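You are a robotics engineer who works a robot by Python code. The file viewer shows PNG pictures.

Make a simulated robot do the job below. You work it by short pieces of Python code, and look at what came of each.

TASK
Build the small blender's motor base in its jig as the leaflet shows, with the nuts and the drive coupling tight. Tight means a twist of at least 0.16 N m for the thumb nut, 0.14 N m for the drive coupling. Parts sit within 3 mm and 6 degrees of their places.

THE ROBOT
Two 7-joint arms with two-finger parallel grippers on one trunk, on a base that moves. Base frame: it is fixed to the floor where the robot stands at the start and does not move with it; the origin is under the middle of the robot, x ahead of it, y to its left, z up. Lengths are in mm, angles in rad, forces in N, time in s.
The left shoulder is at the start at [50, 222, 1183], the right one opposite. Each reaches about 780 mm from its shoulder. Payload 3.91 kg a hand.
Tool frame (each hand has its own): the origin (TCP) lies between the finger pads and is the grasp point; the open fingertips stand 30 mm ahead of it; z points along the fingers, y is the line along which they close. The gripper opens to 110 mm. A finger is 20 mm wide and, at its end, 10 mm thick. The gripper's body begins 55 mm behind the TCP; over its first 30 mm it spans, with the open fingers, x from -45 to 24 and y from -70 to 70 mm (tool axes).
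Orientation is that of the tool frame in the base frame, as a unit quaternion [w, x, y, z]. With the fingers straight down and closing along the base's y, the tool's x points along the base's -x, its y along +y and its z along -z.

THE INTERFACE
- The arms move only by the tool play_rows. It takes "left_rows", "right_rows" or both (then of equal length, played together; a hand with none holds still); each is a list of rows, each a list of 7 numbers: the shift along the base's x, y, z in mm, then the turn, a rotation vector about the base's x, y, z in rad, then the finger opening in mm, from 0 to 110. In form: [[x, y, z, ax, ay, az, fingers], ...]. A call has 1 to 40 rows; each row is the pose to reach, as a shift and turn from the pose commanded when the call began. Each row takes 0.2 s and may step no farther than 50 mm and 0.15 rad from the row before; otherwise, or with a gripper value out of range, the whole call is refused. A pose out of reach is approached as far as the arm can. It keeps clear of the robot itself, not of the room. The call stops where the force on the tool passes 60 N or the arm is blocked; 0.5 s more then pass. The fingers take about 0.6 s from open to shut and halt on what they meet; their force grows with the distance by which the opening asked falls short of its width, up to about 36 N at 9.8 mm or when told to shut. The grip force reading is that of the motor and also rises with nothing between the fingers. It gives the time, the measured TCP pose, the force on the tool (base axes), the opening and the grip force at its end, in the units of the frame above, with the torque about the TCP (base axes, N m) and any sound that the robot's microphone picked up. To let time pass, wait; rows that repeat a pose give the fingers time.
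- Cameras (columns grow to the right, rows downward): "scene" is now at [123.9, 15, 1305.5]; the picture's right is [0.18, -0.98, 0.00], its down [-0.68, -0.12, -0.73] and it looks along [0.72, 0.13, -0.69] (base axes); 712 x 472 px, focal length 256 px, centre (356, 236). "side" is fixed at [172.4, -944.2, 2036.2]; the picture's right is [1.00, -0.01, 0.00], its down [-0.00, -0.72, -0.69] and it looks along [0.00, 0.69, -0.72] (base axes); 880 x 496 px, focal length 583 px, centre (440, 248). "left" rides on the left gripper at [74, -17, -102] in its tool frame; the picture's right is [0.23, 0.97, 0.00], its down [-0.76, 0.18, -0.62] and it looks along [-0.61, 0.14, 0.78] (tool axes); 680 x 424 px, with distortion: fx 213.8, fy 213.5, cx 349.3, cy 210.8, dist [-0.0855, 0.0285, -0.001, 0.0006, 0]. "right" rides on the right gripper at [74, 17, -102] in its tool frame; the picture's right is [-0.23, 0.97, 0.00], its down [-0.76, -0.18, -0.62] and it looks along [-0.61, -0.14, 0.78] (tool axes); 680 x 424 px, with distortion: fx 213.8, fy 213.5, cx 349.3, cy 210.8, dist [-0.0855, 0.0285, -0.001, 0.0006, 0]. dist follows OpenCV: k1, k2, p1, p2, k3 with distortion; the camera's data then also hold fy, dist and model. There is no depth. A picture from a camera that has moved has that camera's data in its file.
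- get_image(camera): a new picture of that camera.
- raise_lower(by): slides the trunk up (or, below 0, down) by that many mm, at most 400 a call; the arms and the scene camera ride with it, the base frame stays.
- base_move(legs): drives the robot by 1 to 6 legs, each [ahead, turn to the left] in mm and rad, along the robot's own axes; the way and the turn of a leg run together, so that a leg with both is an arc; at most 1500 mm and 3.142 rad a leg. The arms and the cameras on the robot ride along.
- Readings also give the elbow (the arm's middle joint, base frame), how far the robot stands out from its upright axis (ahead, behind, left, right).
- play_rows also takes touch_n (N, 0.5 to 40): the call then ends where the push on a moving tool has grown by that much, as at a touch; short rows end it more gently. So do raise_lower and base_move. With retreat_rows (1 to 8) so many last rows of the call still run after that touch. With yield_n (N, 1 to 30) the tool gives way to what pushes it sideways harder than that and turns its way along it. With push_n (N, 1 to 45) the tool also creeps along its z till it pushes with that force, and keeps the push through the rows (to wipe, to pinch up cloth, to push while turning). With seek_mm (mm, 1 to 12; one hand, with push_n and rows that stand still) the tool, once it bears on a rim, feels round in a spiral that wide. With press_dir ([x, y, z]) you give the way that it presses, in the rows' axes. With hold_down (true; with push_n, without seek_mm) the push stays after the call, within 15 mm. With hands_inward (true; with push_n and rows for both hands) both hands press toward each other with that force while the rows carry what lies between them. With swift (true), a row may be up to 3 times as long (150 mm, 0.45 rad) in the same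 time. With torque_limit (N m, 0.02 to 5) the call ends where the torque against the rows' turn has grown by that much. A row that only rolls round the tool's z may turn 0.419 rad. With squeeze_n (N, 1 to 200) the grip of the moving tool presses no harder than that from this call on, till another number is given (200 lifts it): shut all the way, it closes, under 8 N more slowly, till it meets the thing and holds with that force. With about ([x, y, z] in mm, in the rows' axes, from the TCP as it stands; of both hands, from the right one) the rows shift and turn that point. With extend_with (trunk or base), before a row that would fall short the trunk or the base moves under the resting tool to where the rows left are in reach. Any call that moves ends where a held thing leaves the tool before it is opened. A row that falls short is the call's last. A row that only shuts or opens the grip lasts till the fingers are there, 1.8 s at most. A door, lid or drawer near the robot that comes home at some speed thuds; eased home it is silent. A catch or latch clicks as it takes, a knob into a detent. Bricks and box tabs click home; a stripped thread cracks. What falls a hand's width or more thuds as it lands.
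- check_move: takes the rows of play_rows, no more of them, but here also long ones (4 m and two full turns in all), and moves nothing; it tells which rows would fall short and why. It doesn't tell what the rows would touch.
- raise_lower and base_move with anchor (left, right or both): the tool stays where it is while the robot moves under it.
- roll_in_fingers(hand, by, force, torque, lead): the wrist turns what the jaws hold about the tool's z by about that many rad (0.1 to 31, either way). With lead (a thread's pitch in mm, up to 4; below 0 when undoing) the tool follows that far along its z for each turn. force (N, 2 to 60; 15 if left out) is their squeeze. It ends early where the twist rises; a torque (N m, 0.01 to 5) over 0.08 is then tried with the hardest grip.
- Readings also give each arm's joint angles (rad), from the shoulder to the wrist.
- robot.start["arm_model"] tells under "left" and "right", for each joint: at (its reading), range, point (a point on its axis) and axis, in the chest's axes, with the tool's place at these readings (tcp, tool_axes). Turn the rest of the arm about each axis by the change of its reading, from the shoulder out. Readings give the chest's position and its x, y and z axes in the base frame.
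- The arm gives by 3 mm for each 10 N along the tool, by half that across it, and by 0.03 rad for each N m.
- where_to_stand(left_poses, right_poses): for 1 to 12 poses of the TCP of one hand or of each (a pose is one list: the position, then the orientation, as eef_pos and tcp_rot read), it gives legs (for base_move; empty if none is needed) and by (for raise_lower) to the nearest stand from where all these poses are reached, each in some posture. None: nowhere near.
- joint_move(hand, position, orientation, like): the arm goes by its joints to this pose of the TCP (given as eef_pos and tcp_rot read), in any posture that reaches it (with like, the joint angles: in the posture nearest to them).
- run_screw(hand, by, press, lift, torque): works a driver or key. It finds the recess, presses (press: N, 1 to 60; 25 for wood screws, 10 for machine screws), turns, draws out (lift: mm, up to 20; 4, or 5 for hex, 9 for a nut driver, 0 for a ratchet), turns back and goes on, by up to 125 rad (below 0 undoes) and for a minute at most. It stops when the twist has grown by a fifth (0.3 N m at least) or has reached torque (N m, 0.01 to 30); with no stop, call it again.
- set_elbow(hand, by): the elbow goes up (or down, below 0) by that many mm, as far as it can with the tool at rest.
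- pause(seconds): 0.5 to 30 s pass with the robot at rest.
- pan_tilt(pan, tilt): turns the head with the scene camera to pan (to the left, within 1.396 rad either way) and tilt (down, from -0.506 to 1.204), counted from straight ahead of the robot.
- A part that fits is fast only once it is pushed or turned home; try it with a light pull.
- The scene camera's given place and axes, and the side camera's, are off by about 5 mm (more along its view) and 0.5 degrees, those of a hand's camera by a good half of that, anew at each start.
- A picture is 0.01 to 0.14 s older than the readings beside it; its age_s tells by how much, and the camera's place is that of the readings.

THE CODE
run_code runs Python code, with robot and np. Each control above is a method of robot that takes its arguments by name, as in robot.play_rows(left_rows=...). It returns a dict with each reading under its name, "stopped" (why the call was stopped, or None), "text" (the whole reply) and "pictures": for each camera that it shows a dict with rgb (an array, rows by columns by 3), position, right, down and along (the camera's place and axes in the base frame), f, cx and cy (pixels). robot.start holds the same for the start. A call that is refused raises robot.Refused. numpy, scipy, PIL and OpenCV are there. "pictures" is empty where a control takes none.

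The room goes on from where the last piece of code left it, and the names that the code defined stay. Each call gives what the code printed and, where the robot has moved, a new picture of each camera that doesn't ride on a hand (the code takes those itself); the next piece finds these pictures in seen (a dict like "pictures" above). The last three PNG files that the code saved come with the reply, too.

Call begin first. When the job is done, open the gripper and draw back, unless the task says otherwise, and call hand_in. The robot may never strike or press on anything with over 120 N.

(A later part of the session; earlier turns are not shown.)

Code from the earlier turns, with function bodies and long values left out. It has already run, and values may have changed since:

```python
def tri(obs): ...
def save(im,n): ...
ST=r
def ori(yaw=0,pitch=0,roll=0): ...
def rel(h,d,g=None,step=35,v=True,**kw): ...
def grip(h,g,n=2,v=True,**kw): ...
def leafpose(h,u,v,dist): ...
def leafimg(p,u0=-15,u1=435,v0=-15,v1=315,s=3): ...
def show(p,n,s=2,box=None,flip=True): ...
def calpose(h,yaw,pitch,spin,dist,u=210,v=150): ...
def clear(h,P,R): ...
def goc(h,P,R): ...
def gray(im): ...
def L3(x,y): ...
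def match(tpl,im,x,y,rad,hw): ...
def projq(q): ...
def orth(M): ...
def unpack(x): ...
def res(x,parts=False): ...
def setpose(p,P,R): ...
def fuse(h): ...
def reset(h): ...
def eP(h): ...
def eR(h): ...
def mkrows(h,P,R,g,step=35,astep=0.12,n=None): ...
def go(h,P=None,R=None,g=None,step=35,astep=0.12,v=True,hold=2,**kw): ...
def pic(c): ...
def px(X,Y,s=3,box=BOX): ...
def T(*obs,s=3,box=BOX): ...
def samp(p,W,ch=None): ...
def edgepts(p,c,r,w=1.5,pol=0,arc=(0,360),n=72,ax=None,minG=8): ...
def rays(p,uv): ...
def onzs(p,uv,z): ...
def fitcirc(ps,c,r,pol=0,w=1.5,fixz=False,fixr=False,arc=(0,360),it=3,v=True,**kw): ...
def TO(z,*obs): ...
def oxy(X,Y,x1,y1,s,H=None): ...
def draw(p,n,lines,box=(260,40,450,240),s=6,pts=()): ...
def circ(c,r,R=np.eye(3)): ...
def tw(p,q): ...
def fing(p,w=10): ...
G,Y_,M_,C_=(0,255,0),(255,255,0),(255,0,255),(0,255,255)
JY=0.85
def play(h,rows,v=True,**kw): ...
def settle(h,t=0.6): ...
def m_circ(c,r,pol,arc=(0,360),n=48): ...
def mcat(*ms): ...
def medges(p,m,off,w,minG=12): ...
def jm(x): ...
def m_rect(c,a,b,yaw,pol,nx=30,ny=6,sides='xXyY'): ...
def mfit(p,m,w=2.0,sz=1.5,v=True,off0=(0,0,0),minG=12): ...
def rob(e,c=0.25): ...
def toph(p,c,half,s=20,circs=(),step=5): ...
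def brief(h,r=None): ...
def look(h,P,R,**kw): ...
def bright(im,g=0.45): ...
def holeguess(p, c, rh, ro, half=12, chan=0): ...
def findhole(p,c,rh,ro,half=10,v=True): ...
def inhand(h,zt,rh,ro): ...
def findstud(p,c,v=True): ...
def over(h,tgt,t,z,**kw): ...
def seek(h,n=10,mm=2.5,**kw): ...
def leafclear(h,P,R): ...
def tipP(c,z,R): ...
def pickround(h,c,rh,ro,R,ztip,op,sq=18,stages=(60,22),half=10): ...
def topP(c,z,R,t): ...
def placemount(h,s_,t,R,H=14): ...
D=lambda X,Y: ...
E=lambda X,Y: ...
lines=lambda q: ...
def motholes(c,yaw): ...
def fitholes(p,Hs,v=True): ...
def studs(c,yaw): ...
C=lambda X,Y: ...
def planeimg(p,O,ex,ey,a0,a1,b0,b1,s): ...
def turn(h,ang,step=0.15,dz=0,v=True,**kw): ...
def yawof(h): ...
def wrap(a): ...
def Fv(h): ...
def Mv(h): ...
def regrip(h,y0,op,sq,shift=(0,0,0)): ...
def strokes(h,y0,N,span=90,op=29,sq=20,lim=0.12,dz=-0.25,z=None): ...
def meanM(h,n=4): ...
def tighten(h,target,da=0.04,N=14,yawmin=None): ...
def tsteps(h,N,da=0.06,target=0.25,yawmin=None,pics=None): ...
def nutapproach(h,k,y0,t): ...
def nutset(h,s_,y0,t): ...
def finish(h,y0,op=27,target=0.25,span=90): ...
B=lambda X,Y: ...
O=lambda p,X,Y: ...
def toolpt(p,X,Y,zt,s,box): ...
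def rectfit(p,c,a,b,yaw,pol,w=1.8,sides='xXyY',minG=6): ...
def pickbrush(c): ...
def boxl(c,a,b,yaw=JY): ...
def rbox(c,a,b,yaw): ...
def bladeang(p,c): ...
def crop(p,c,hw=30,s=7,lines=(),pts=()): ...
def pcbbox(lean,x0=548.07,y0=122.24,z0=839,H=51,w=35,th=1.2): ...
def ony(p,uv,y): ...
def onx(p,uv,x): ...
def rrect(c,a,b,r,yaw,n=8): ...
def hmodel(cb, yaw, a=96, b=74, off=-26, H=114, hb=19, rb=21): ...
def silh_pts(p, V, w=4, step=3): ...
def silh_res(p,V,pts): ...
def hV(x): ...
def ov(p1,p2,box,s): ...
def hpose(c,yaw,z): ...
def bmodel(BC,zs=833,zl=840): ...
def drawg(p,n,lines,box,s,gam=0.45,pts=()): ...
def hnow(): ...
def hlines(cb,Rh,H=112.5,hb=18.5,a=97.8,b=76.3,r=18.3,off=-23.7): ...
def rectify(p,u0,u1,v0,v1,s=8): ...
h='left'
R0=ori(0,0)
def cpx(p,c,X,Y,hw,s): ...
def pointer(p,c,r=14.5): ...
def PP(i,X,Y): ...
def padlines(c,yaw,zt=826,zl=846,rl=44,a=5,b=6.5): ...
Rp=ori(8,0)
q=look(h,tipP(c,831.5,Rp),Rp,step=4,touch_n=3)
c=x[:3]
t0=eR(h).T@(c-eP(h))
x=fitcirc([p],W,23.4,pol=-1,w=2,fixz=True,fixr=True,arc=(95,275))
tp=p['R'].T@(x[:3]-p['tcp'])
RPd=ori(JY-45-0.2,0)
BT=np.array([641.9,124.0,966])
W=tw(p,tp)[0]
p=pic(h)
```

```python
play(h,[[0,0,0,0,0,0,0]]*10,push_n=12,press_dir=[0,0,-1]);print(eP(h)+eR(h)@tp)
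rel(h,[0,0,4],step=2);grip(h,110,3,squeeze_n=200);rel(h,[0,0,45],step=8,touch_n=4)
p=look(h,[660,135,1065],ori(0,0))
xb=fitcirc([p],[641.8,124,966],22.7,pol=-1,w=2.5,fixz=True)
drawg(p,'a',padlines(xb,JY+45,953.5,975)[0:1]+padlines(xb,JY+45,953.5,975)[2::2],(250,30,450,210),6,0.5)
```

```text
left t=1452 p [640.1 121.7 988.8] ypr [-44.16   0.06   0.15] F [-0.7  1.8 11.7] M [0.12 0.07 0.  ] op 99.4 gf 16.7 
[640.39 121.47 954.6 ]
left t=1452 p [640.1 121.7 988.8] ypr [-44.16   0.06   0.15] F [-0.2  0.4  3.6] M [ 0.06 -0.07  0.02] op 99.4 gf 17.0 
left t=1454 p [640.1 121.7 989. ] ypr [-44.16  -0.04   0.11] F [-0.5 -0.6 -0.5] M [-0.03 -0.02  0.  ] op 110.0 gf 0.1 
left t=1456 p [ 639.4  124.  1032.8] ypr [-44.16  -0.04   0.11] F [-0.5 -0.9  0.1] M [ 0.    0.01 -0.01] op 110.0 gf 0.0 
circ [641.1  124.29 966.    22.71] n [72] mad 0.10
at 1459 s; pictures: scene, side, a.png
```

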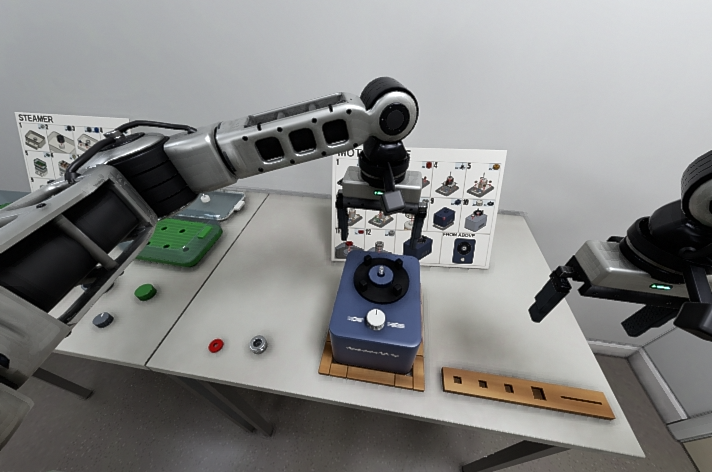

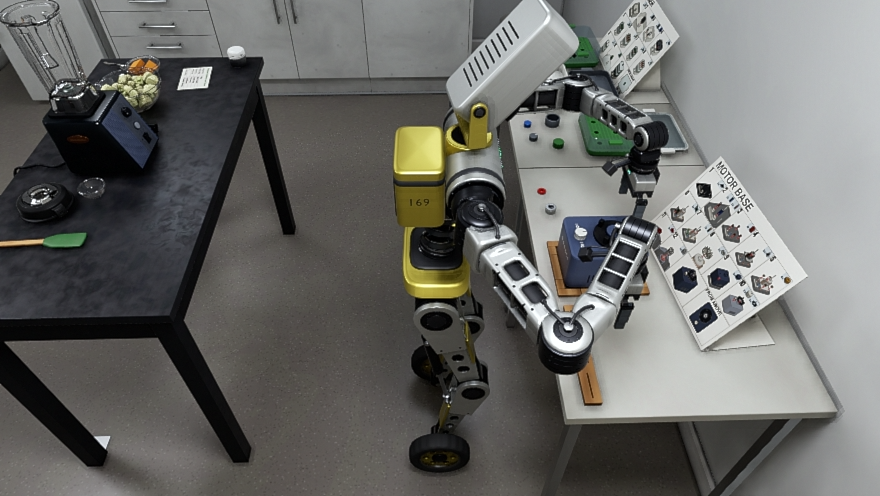

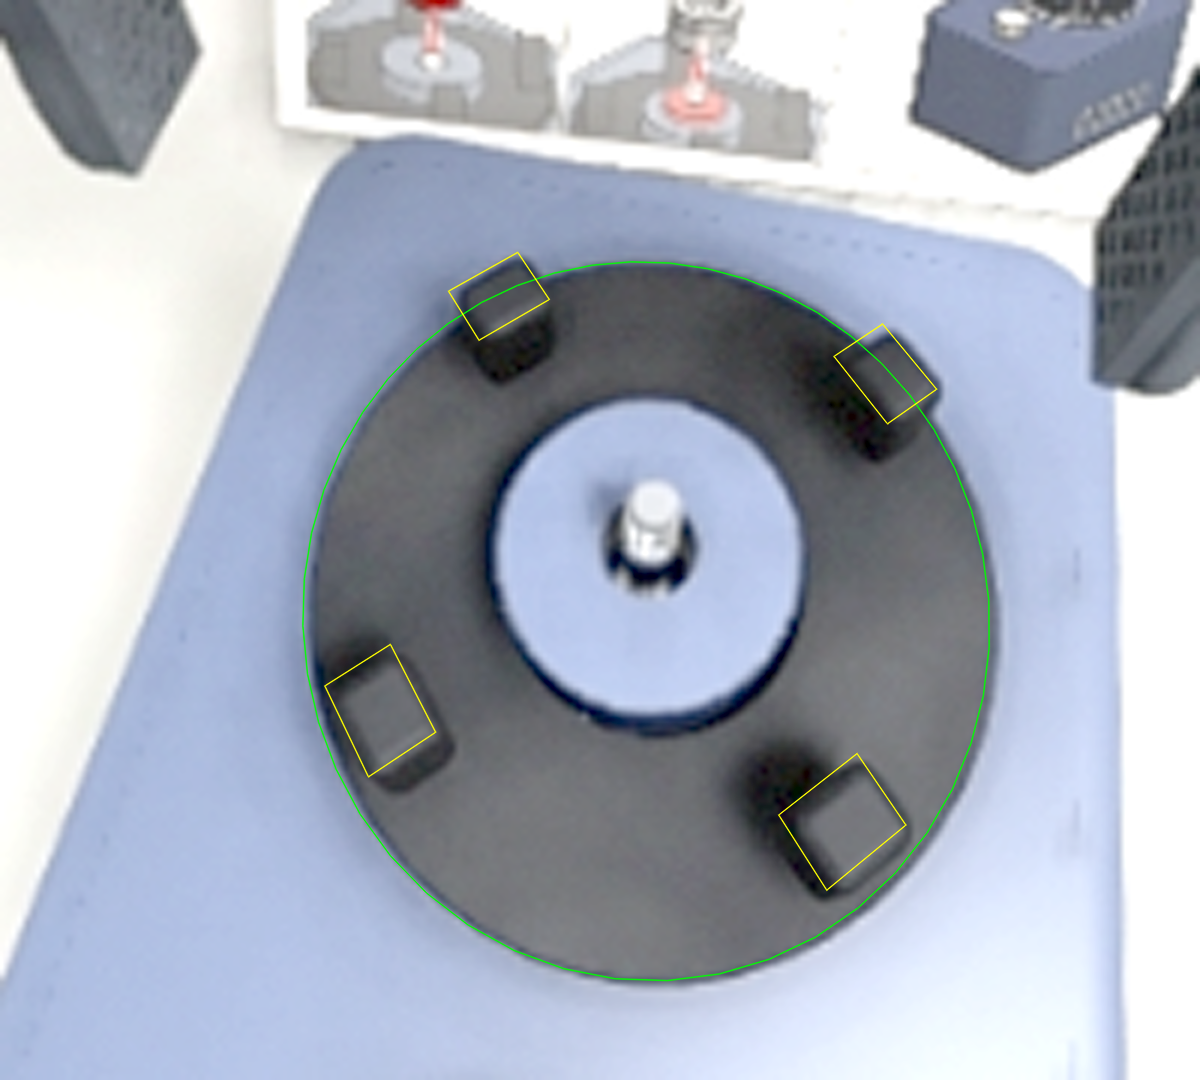

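```python
go(h,[560,380,1050],R0,g=60,v=False)
WC=np.array([508,445,825.]);CC=np.array([525,355,837.])
WV=[look(h,[530,420,930],R0),look(h,[520,450,885],R0,step=20),look(h,[560,445,880],R0,step=20),look(h,[570,365,895],R0,step=20),look(h,[525,360,895],R0,step=20)]
save(np.hstack([crop(q,WC,28,8) for q in WV[:3]]),'a');save(np.hstack([crop(q,CC,32,7) for q in (WV[0],WV[3],WV[4])]),'b')
```

```text
at 1469 s; pictures: scene, side, a.png, b.png
```

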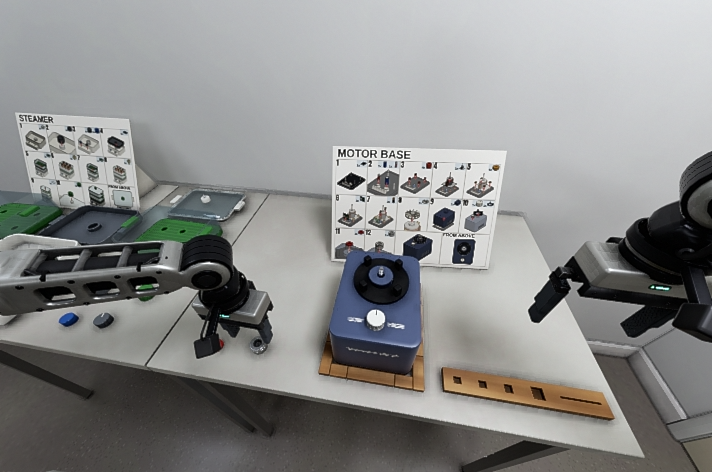

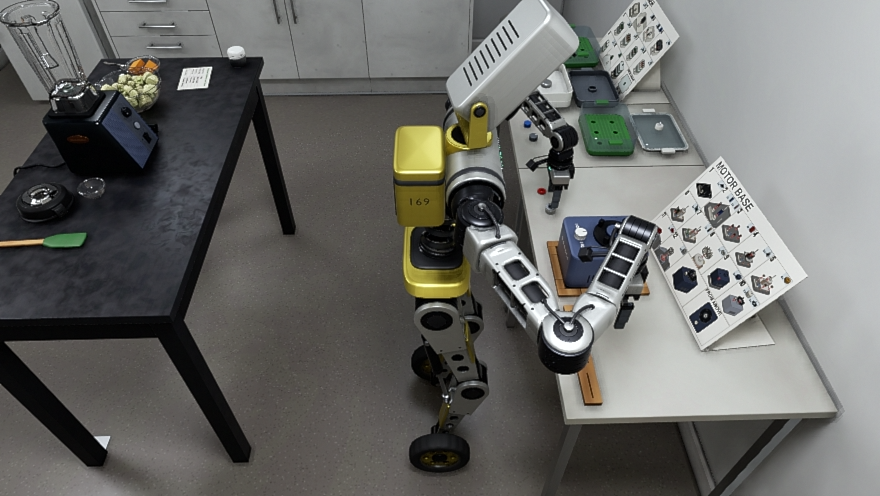

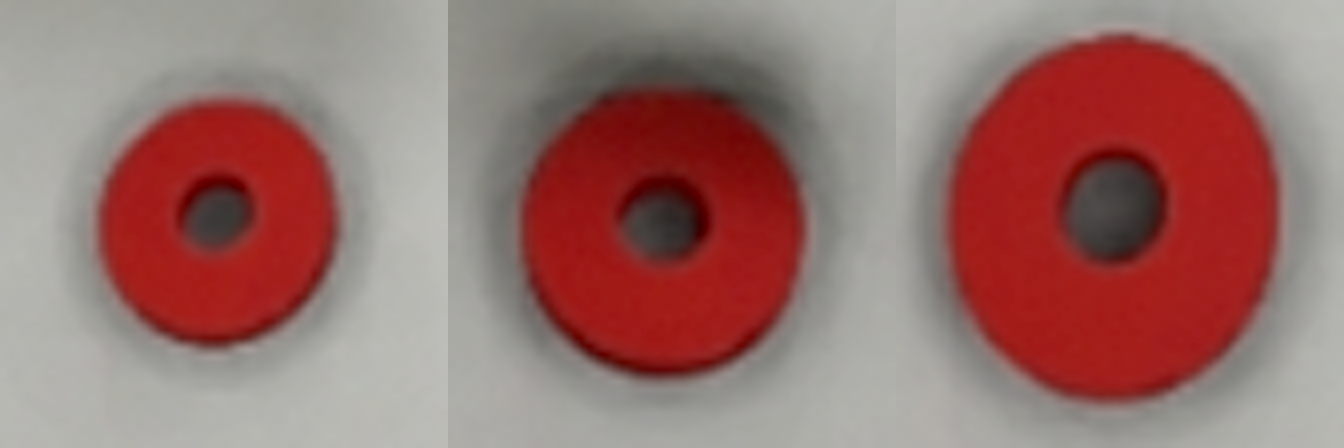

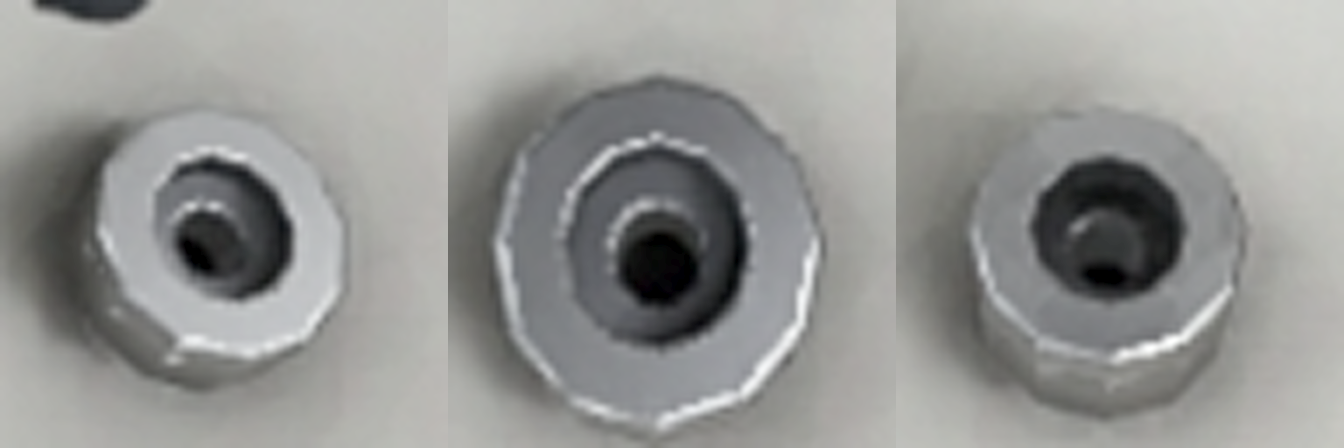

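```python
def red(p):
    q=dict(p);im=p['rgb'].astype(float);v=np.clip((im[...,0]-im[...,1])/(im.sum(2)+20)*350,0,255).astype(np.uint8);q['rgb']=np.dstack([v]*3)
    for k in [k for k in q if k not in ('rgb',) and isinstance(q[k],np.ndarray) and q[k].ndim>=2 and q[k].shape[0]==424]: del q[k]
    return q
def fitw(p,c,v=True):
    a=np.degrees(np.arctan2(c[1]-p['position'][1],c[0]-p['position'][0]))
    return fitcirc([red(p)],c,14.3,pol=-1,w=2.5,fixz=True,arc=(a-100,a+100),v=v)
c=np.array([508.5,445,825.])
for q in WV[:3]: x=fitw(q,c)
xw=fitcirc([red(q) for q in WV[:3]],x[:3],14.3,pol=-1,w=1.5,arc=(-90,90))
save(np.hstack([crop(q,WC,28,8,[(circ(x[:3],x[3]),G),(circ(x[:3],4.6),G),(circ([*x[:2],821],x[3]),C_)]) for q in WV[:3]]),'a')
```

```text
circ [508.84 445.21 825.    13.56] n [72] mad 0.08
circ [507.77 445.45 825.    13.59] n [72] mad 0.10
circ [508.54 445.61 825.    13.58] n [72] mad 0.02
circ [508.99 445.78 822.1   13.89] n [72, 72, 72] mad 0.19
at 1469 s; pictures: a.png
```

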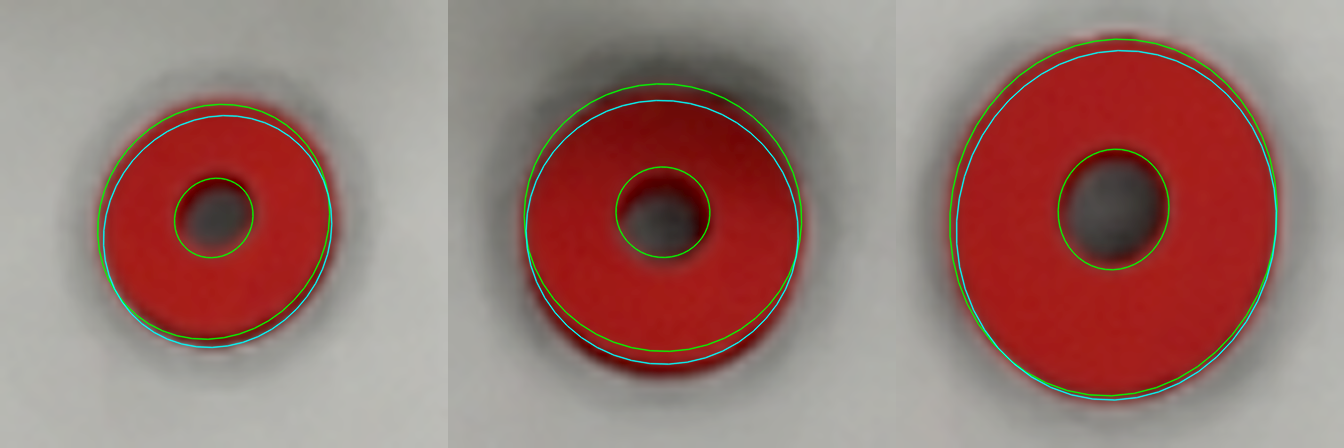

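```python
c=np.array([508.4,445.4,825.])
go(h,[510,445,900],R0,g=44,v=False)
q=look(h,tipP(c,834,R0),R0,step=12);c=fitw(q,c)[:3]
go(h,tipP(c,826,R0),R0,step=3,v=False)
rel(h,[0,0,-8],step=0.6,touch_n=2);zt=eP(h)[2]
settle(h);q=pic(h);cz=np.array([c[0],c[1],zt-30+4]);c=fitw(q,cz)[:3];print(q['R'].T@(c-q['tcp']));brief(h)
save(crop(q,c,45,9,[(circ(c,13.7),G)]),'a')
```

```text
circ [508.47 445.6  825.    13.84] n [72] mad 0.10
left t=1476 p [508.5 444.9 850.6] ypr [ 0.23 -0.12 -0.23] F [-1.5  0.3 -0.6] M [0.   0.05 0.01] op 43.7 gf 0.1 STOP stopped in row 14 (left hand): the force on the tool changed by as much as was asked; the commanded pose now lies on the row's line, as far 
circ [508.56 445.2  824.6   14.22] n [72] mad 0.10
[-0.07  0.4  26.  ]
left t=1476 p [508.6 444.9 850.6] ypr [ 0.23 -0.12 -0.23] F [ 0.5  0.6 -0.1] M [0. 0. 0.] op 43.5 gf 0.1
at 1476 s; pictures: scene, side, a.png
```

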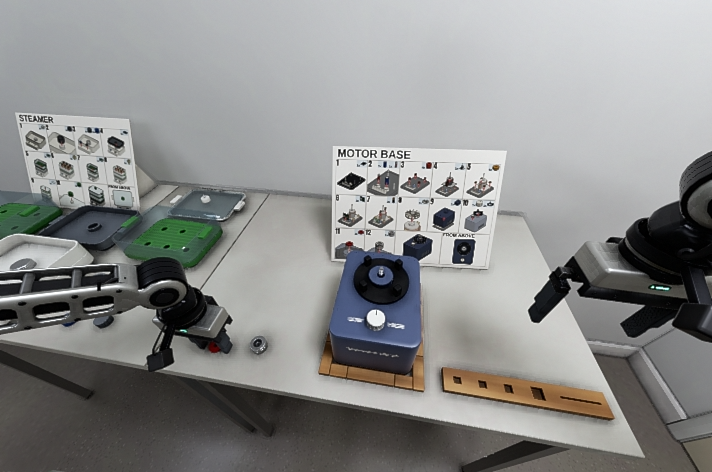

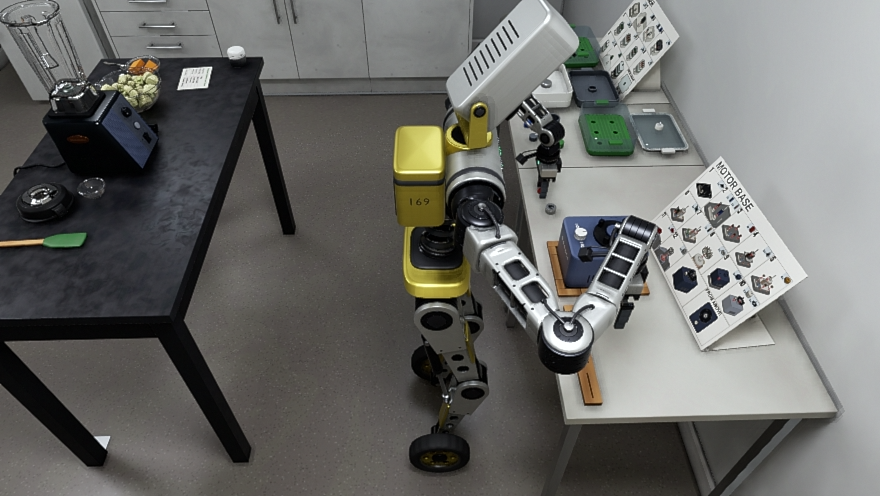

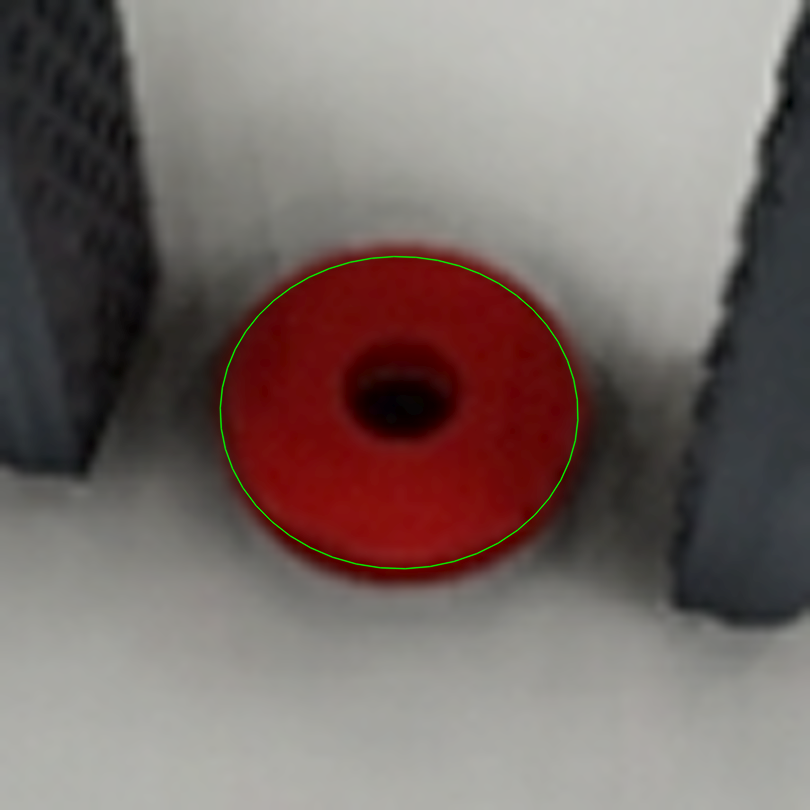

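```python
rel(h,[0.4,0,0.3],v=False)
grip(h,0,2,squeeze_n=14);rel(h,[0,0,50],step=8,v=False);settle(h);p=pic(h);brief(h)
W=tw(p,[-0.2,0,26.2])[0];x=fitw(p,W)
xh=fitcirc([red(p)],x[:3],4.5,pol=1,w=1.5,fixz=True,arc=(100,260),fixr=True)
print(p['R'].T@(x[:3]-p['tcp']),p['R'].T@(xh[:3]-p['tcp']))
save(crop(p,W,40,10,[(circ(x[:3],x[3]),G),(circ(x[:3],4.5),G),(circ(x[:3]-[0,0,4],x[3]),C_)]),'a')
```

```text
left t=1478 p [509.1 445.1 850.3] ypr [ 0.23 -0.12 -0.23] F [0.2 0.2 0.2] M [-0.02  0.01  0.  ] op 25.8 gf 13.5 
left t=1481 p [509.8 443.9 899. ] ypr [ 0.23 -0.12 -0.23] F [0.  0.3 0.1] M [ 0.02  0.   -0.01] op 25.6 gf 13.3 
circ [510.12 444.52 873.56  13.61] n [70] mad 0.11
circ [509.95 444.41 873.56   4.5 ] n [72] mad 0.10
[-0.8   0.29 26.2 ] [-0.63  0.18 26.2 ]
at 1481 s; pictures: scene, side, a.png
```

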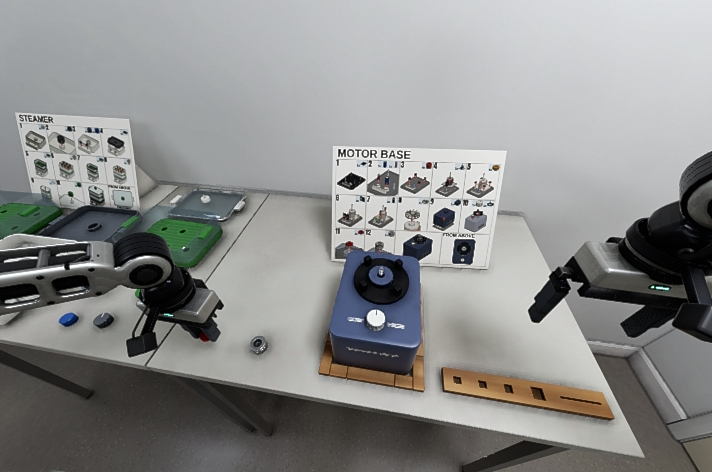

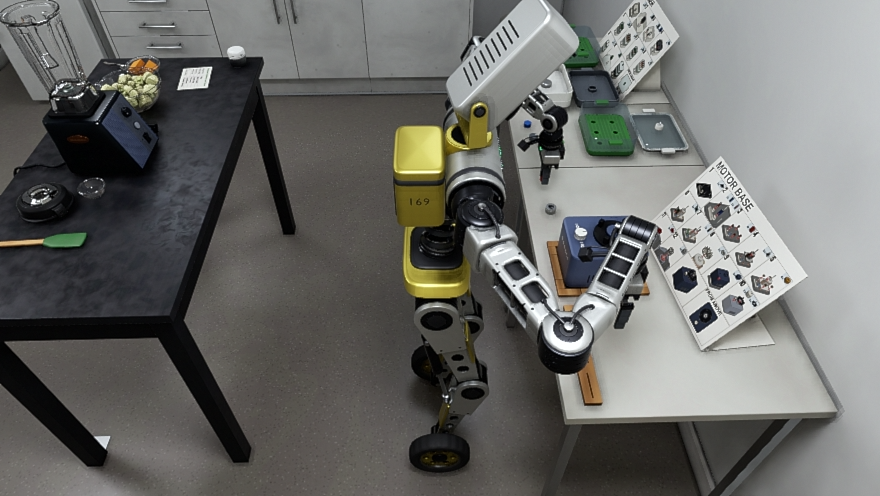

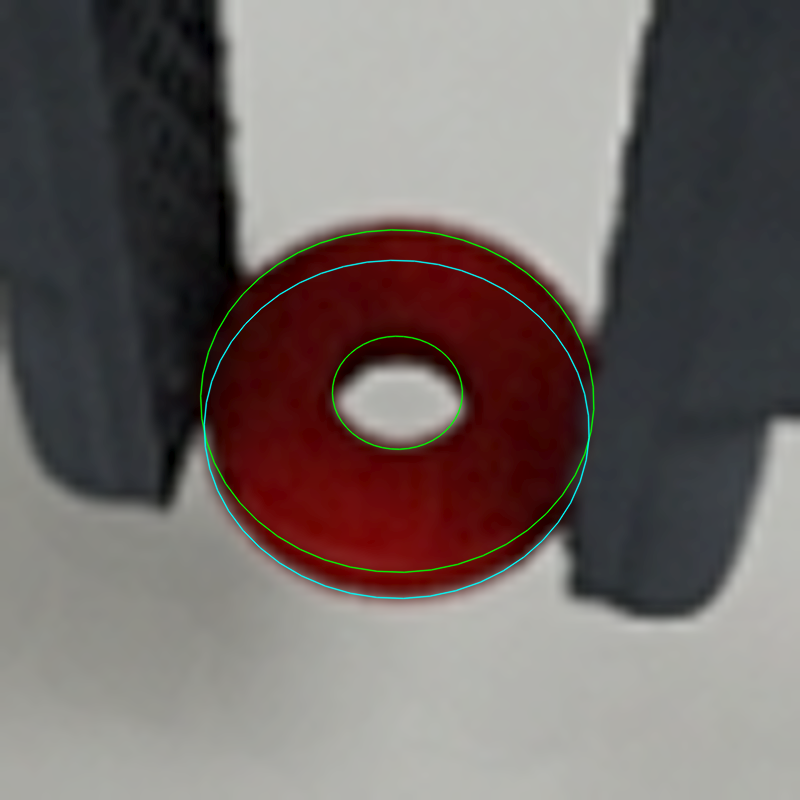

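```python
twa=np.array([-0.8,0.15,26.2])
go(h,[540,400,1060],R0,v=False);go(h,[640,200,1065],R0,v=False)
SHL=np.array([641.6,124.0,985.])
WS=[look(h,topP(SHL+[28,0,0],1008,R0,twa),R0,step=20),look(h,topP(SHL,1028,R0,twa),R0,step=10)]
xs=[fitcirc([q],SHL,3.1,pol=-1,w=2,fixz=True,arc=(-90,90),fixr=True) for q in WS]
xb=[fitcirc([q],[*SHL[:2],966],22.7,pol=-1,w=2,fixz=True,arc=(90,270)) for q in WS]
save(np.hstack([crop(q,SHL-[0,0,8],36,9,[(circ(x[:3],3.1),G),(circ(y[:3],y[3]),Y_)]) for q,x,y in zip(WS,xs,xb)]),'a')
```

```text
circ [642.61 123.91 985.     3.1 ] n [70] mad 0.26
circ [642.52 123.85 985.     3.1 ] n [72] mad 0.19
circ [641.84 124.07 966.    22.82] n [72] mad 0.09
circ [641.75 124.01 966.    22.83] n [72] mad 0.10
at 1488 s; pictures: scene, side, a.png
```

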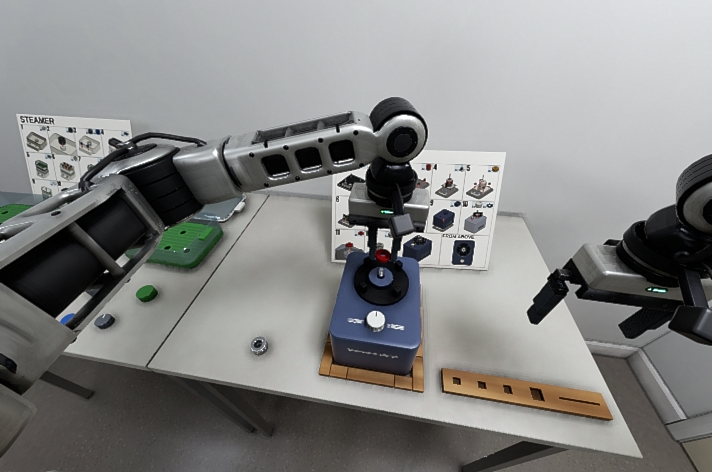

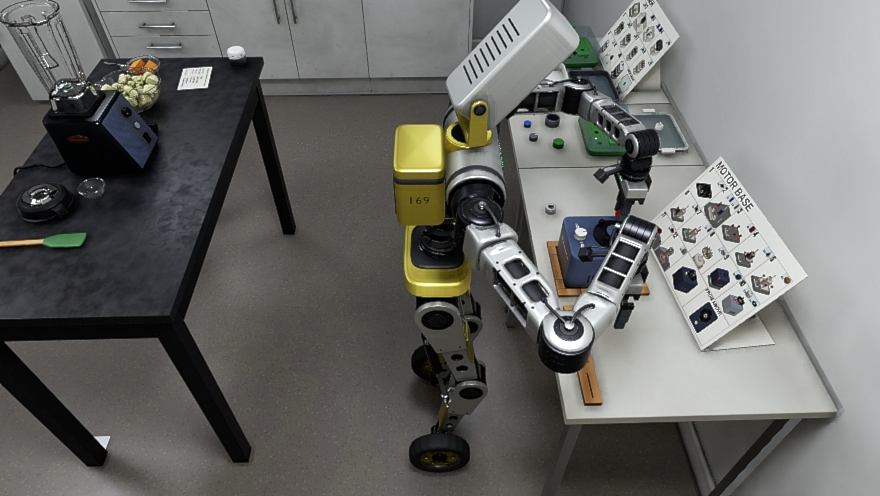

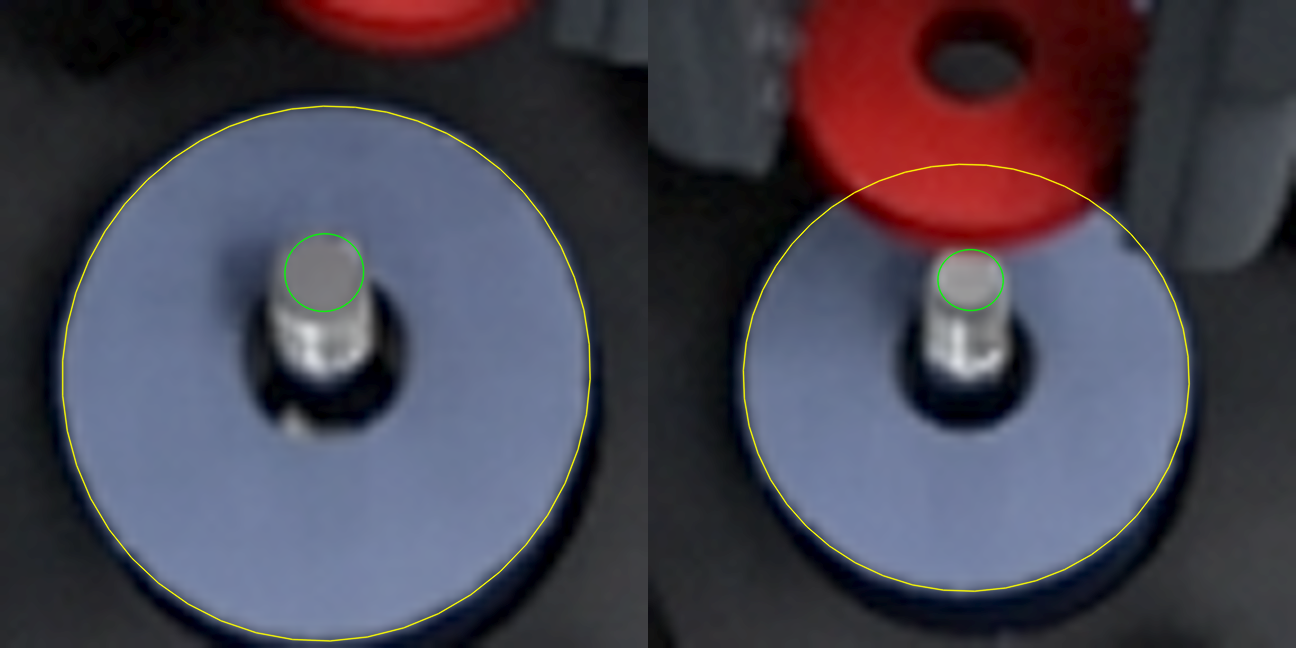

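```python
SHL=np.array([642.4,123.9,985.]);dsb=np.array([0.6,-0.1,0])
q=look(h,topP(SHL,993,R0,twa),R0,step=8)
y=fitcirc([q],[641.8,124,966],22.8,pol=-1,w=2.5,fixz=True,fixr=True,arc=(100,260));W=tw(q,twa)[0];e=(y[:3]+dsb-W)*[1,1,0];print(W,e)
assert np.linalg.norm(e)<3
rel(h,e+[0,0,-1],v=False)
rel(h,[0,0,-12],step=0.8,touch_n=1.5);print(eP(h)+eR(h)@twa)
p=pic(h);save(crop(p,tw(p,twa)[0],45,9),'a')
```

```text
circ [640.47 123.58 966.    22.8 ] n [72] mad 0.10
[642.02 124.07 993.  ] [-0.95 -0.6  -0.  ]
left t=1494 p [ 641.1  125.6 1006.5] ypr [ 0.23  0.11 -0.23] F [-0.2  0.2 -0.4] M [0.05 0.   0.05] op 25.6 gf 13.3 
[641.51 123.97 980.16]
at 1494 s; pictures: scene, side, a.png
```

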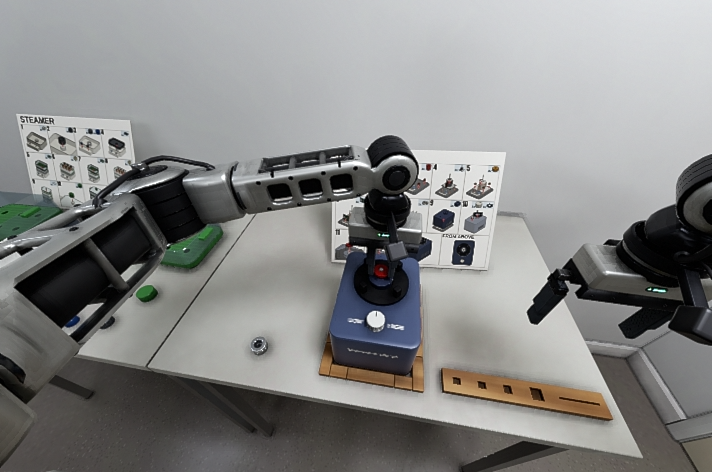

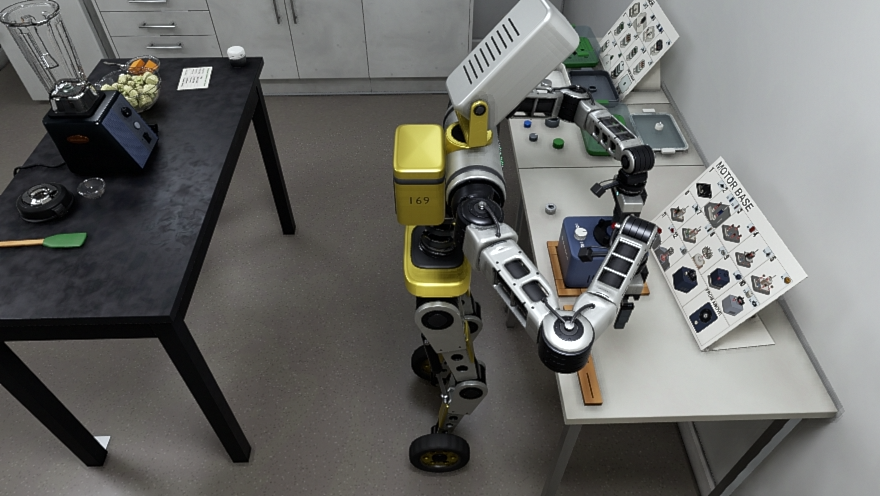

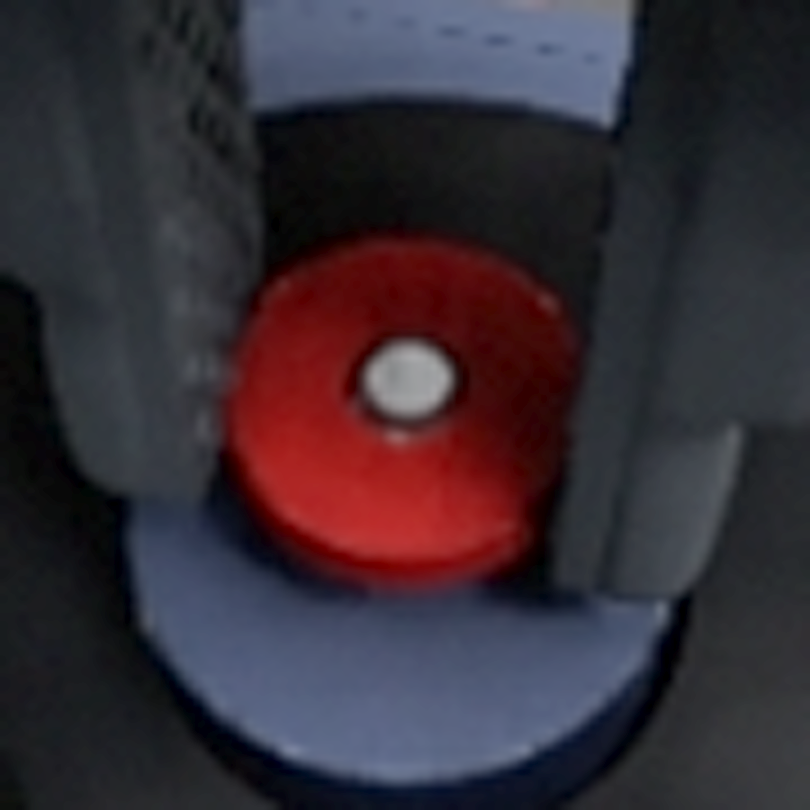

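```python
rel(h,[0,-0.3,-15],step=0.8,touch_n=2);print(eP(h)+eR(h)@twa)
p=pic(h);save(crop(p,tw(p,twa)[0],45,9),'a')
```

```text
left t=1496 p [ 639.9  123.2 1001.5] ypr [ 0.23  0.11 -0.23] F [-0.2  0.2 -0.5] M [0.01 0.   0.02] op 25.5 gf 13.4 STOP stopped in row 7 (left hand): the force on the tool changed by as much as was asked; the commanded pose now lies on the row's line, as far a
[640.75 123.25 975.3 ]
at 1496 s; pictures: scene, side, a.png
```

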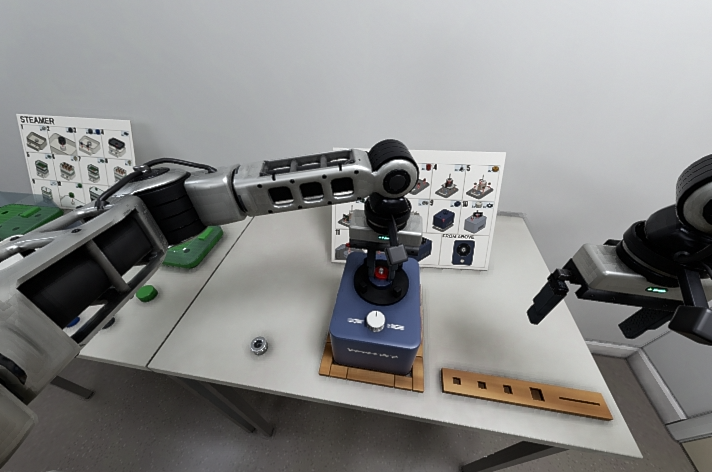

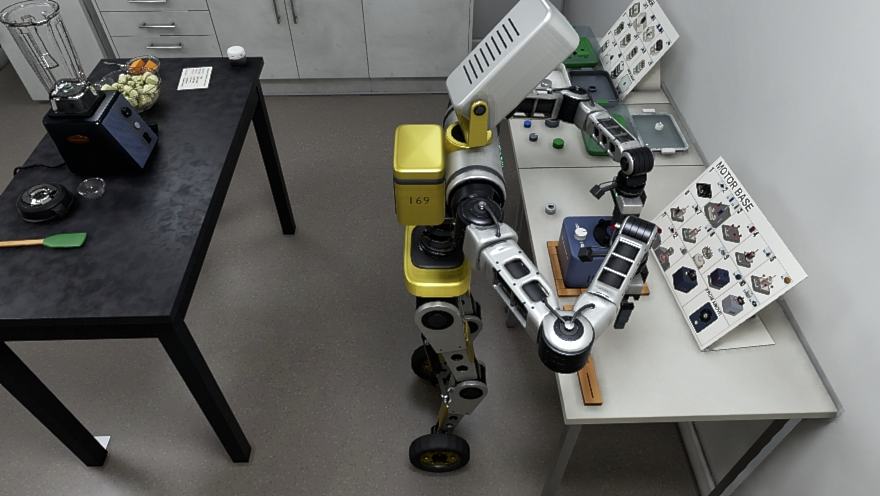

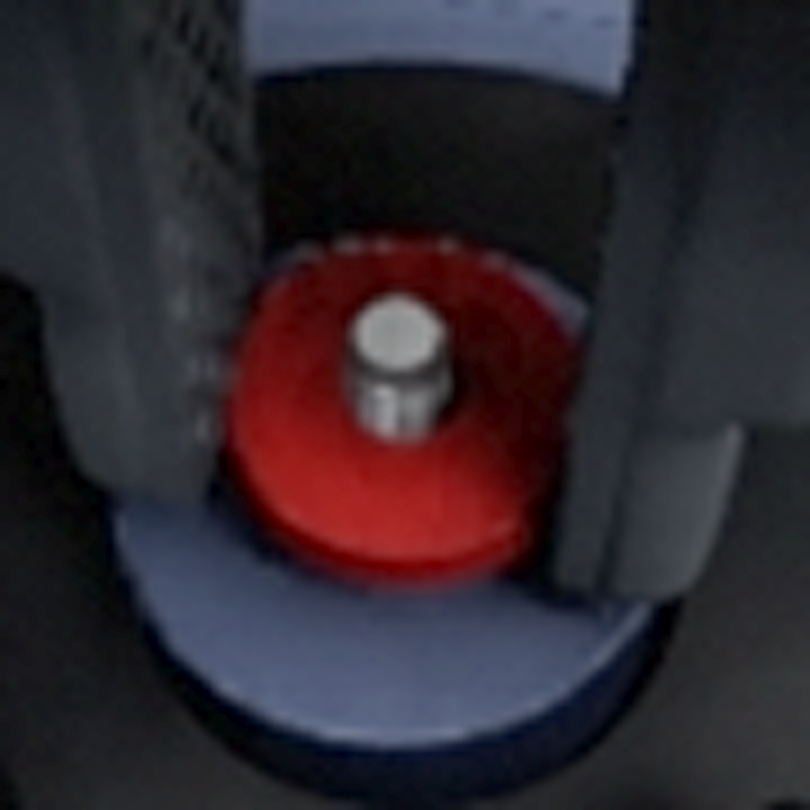

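```python
rel(h,[0,0.6,0.5],v=False);settle(h);p0=pic(h)
rel(h,[0,0,-9],step=0.7,touch_n=2.5);print(eP(h)+eR(h)@twa)
p=pic(h);save(np.hstack([crop(p0,tw(p0,twa)[0],36,9),crop(p,tw(p,twa)[0],36,9)]),'a')
```

```text
left t=1500 p [641.5 123.1 996.5] ypr [ 0.23  0.11 -0.23] F [-1.3  1.4  0.6] M [-0.01  0.01  0.  ] op 25.5 gf 13.4 STOP stopped in row 11 (left hand): the force on the tool changed by as much as was asked; the commanded pose now lies on the row's line, as far 
[642.35 123.15 970.3 ]
at 1500 s; pictures: scene, side, a.png
```

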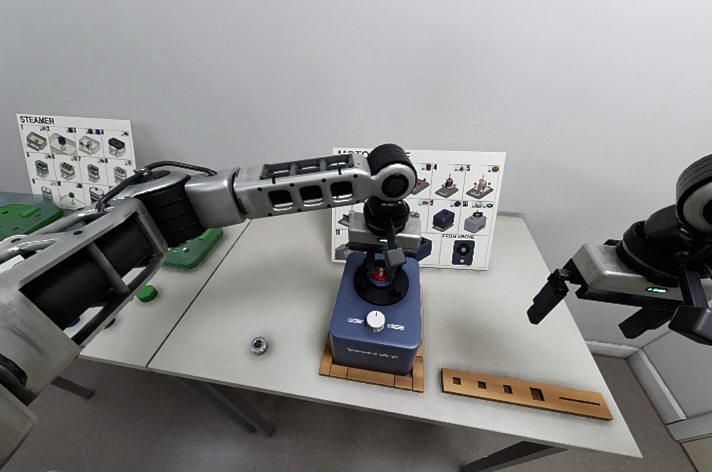

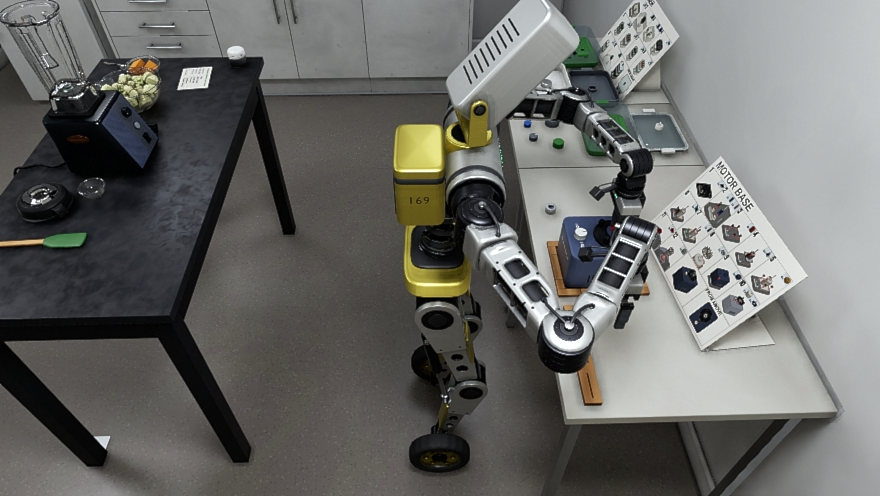

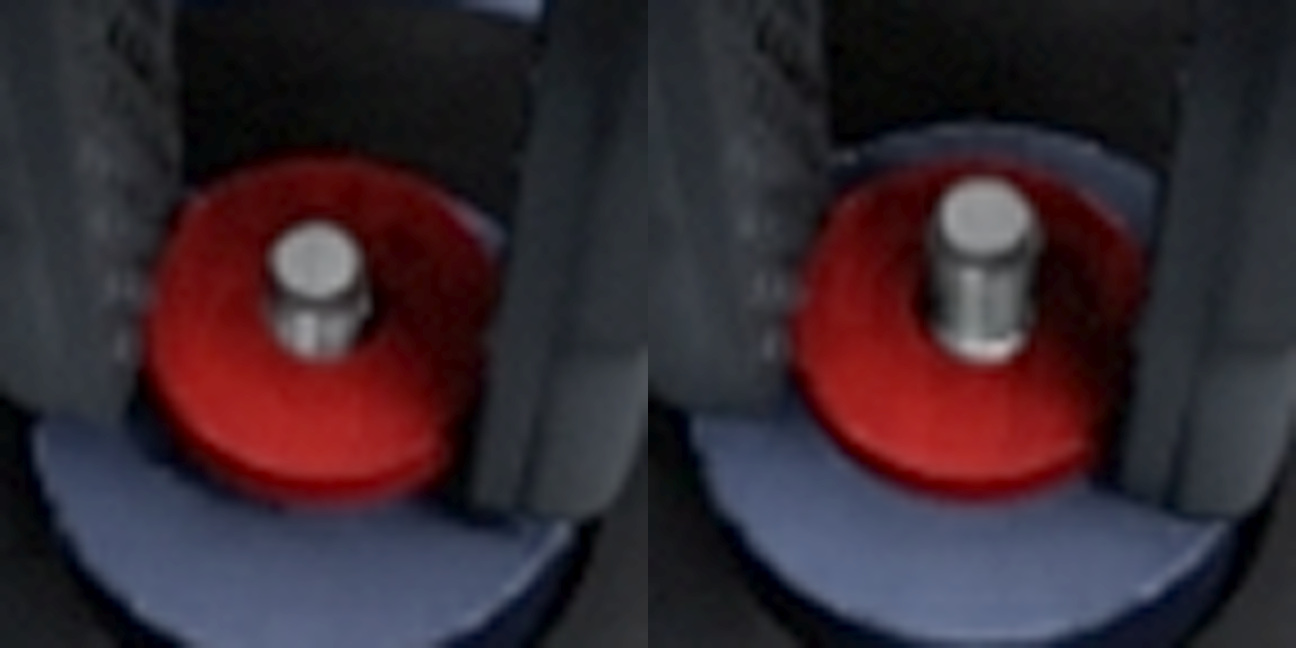

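```python
grip(h,42,3,squeeze_n=200);rel(h,[0,0,35],step=8,v=False);settle(h);pw=pic(h)
save(crop(pw,np.array([642,124,972]),40,10),'a')
ps=[WV[0],WV[3],WV[4]]
ct=tri([(WV[0],*cpx(WV[0],CC,223,230,32,7)),(WV[3],*cpx(WV[3],CC,657-448,244,32,7)),(WV[4],*cpx(WV[4],CC,1108-896,227,32,7))]);print(ct)
x=fitcirc(ps,ct[0],7.6,pol=1,w=1.5)
def poly(c,r,n,a0): th=np.radians(a0+np.arange(n+1)*360/n);return np.array(c)+r*np.c_[np.cos(th),np.sin(th),0*th]
save(np.hstack([crop(q,CC,32,7,[(circ(x[:3],x[3]),G),(poly(x[:3],14.3,12,10),Y_),(poly([*x[:2],821],14.3,12,10),M_)]) for q in ps]),'b')
```

```text
left t=1501 p [641.6 123.1 996.4] ypr [ 0.23 -0.   -0.23] F [ 0.7 -0.5 -0.2] M [ 0.02  0.   -0.02] op 41.7 gf 0.1 
(array([522.53, 355.35, 840.23]), array([0.26, 0.25, 0.22]))
circ [522.56 355.37 840.29   8.71] n [67, 72, 72] mad 0.20
at 1503 s; pictures: scene, side, a.png, b.png
```

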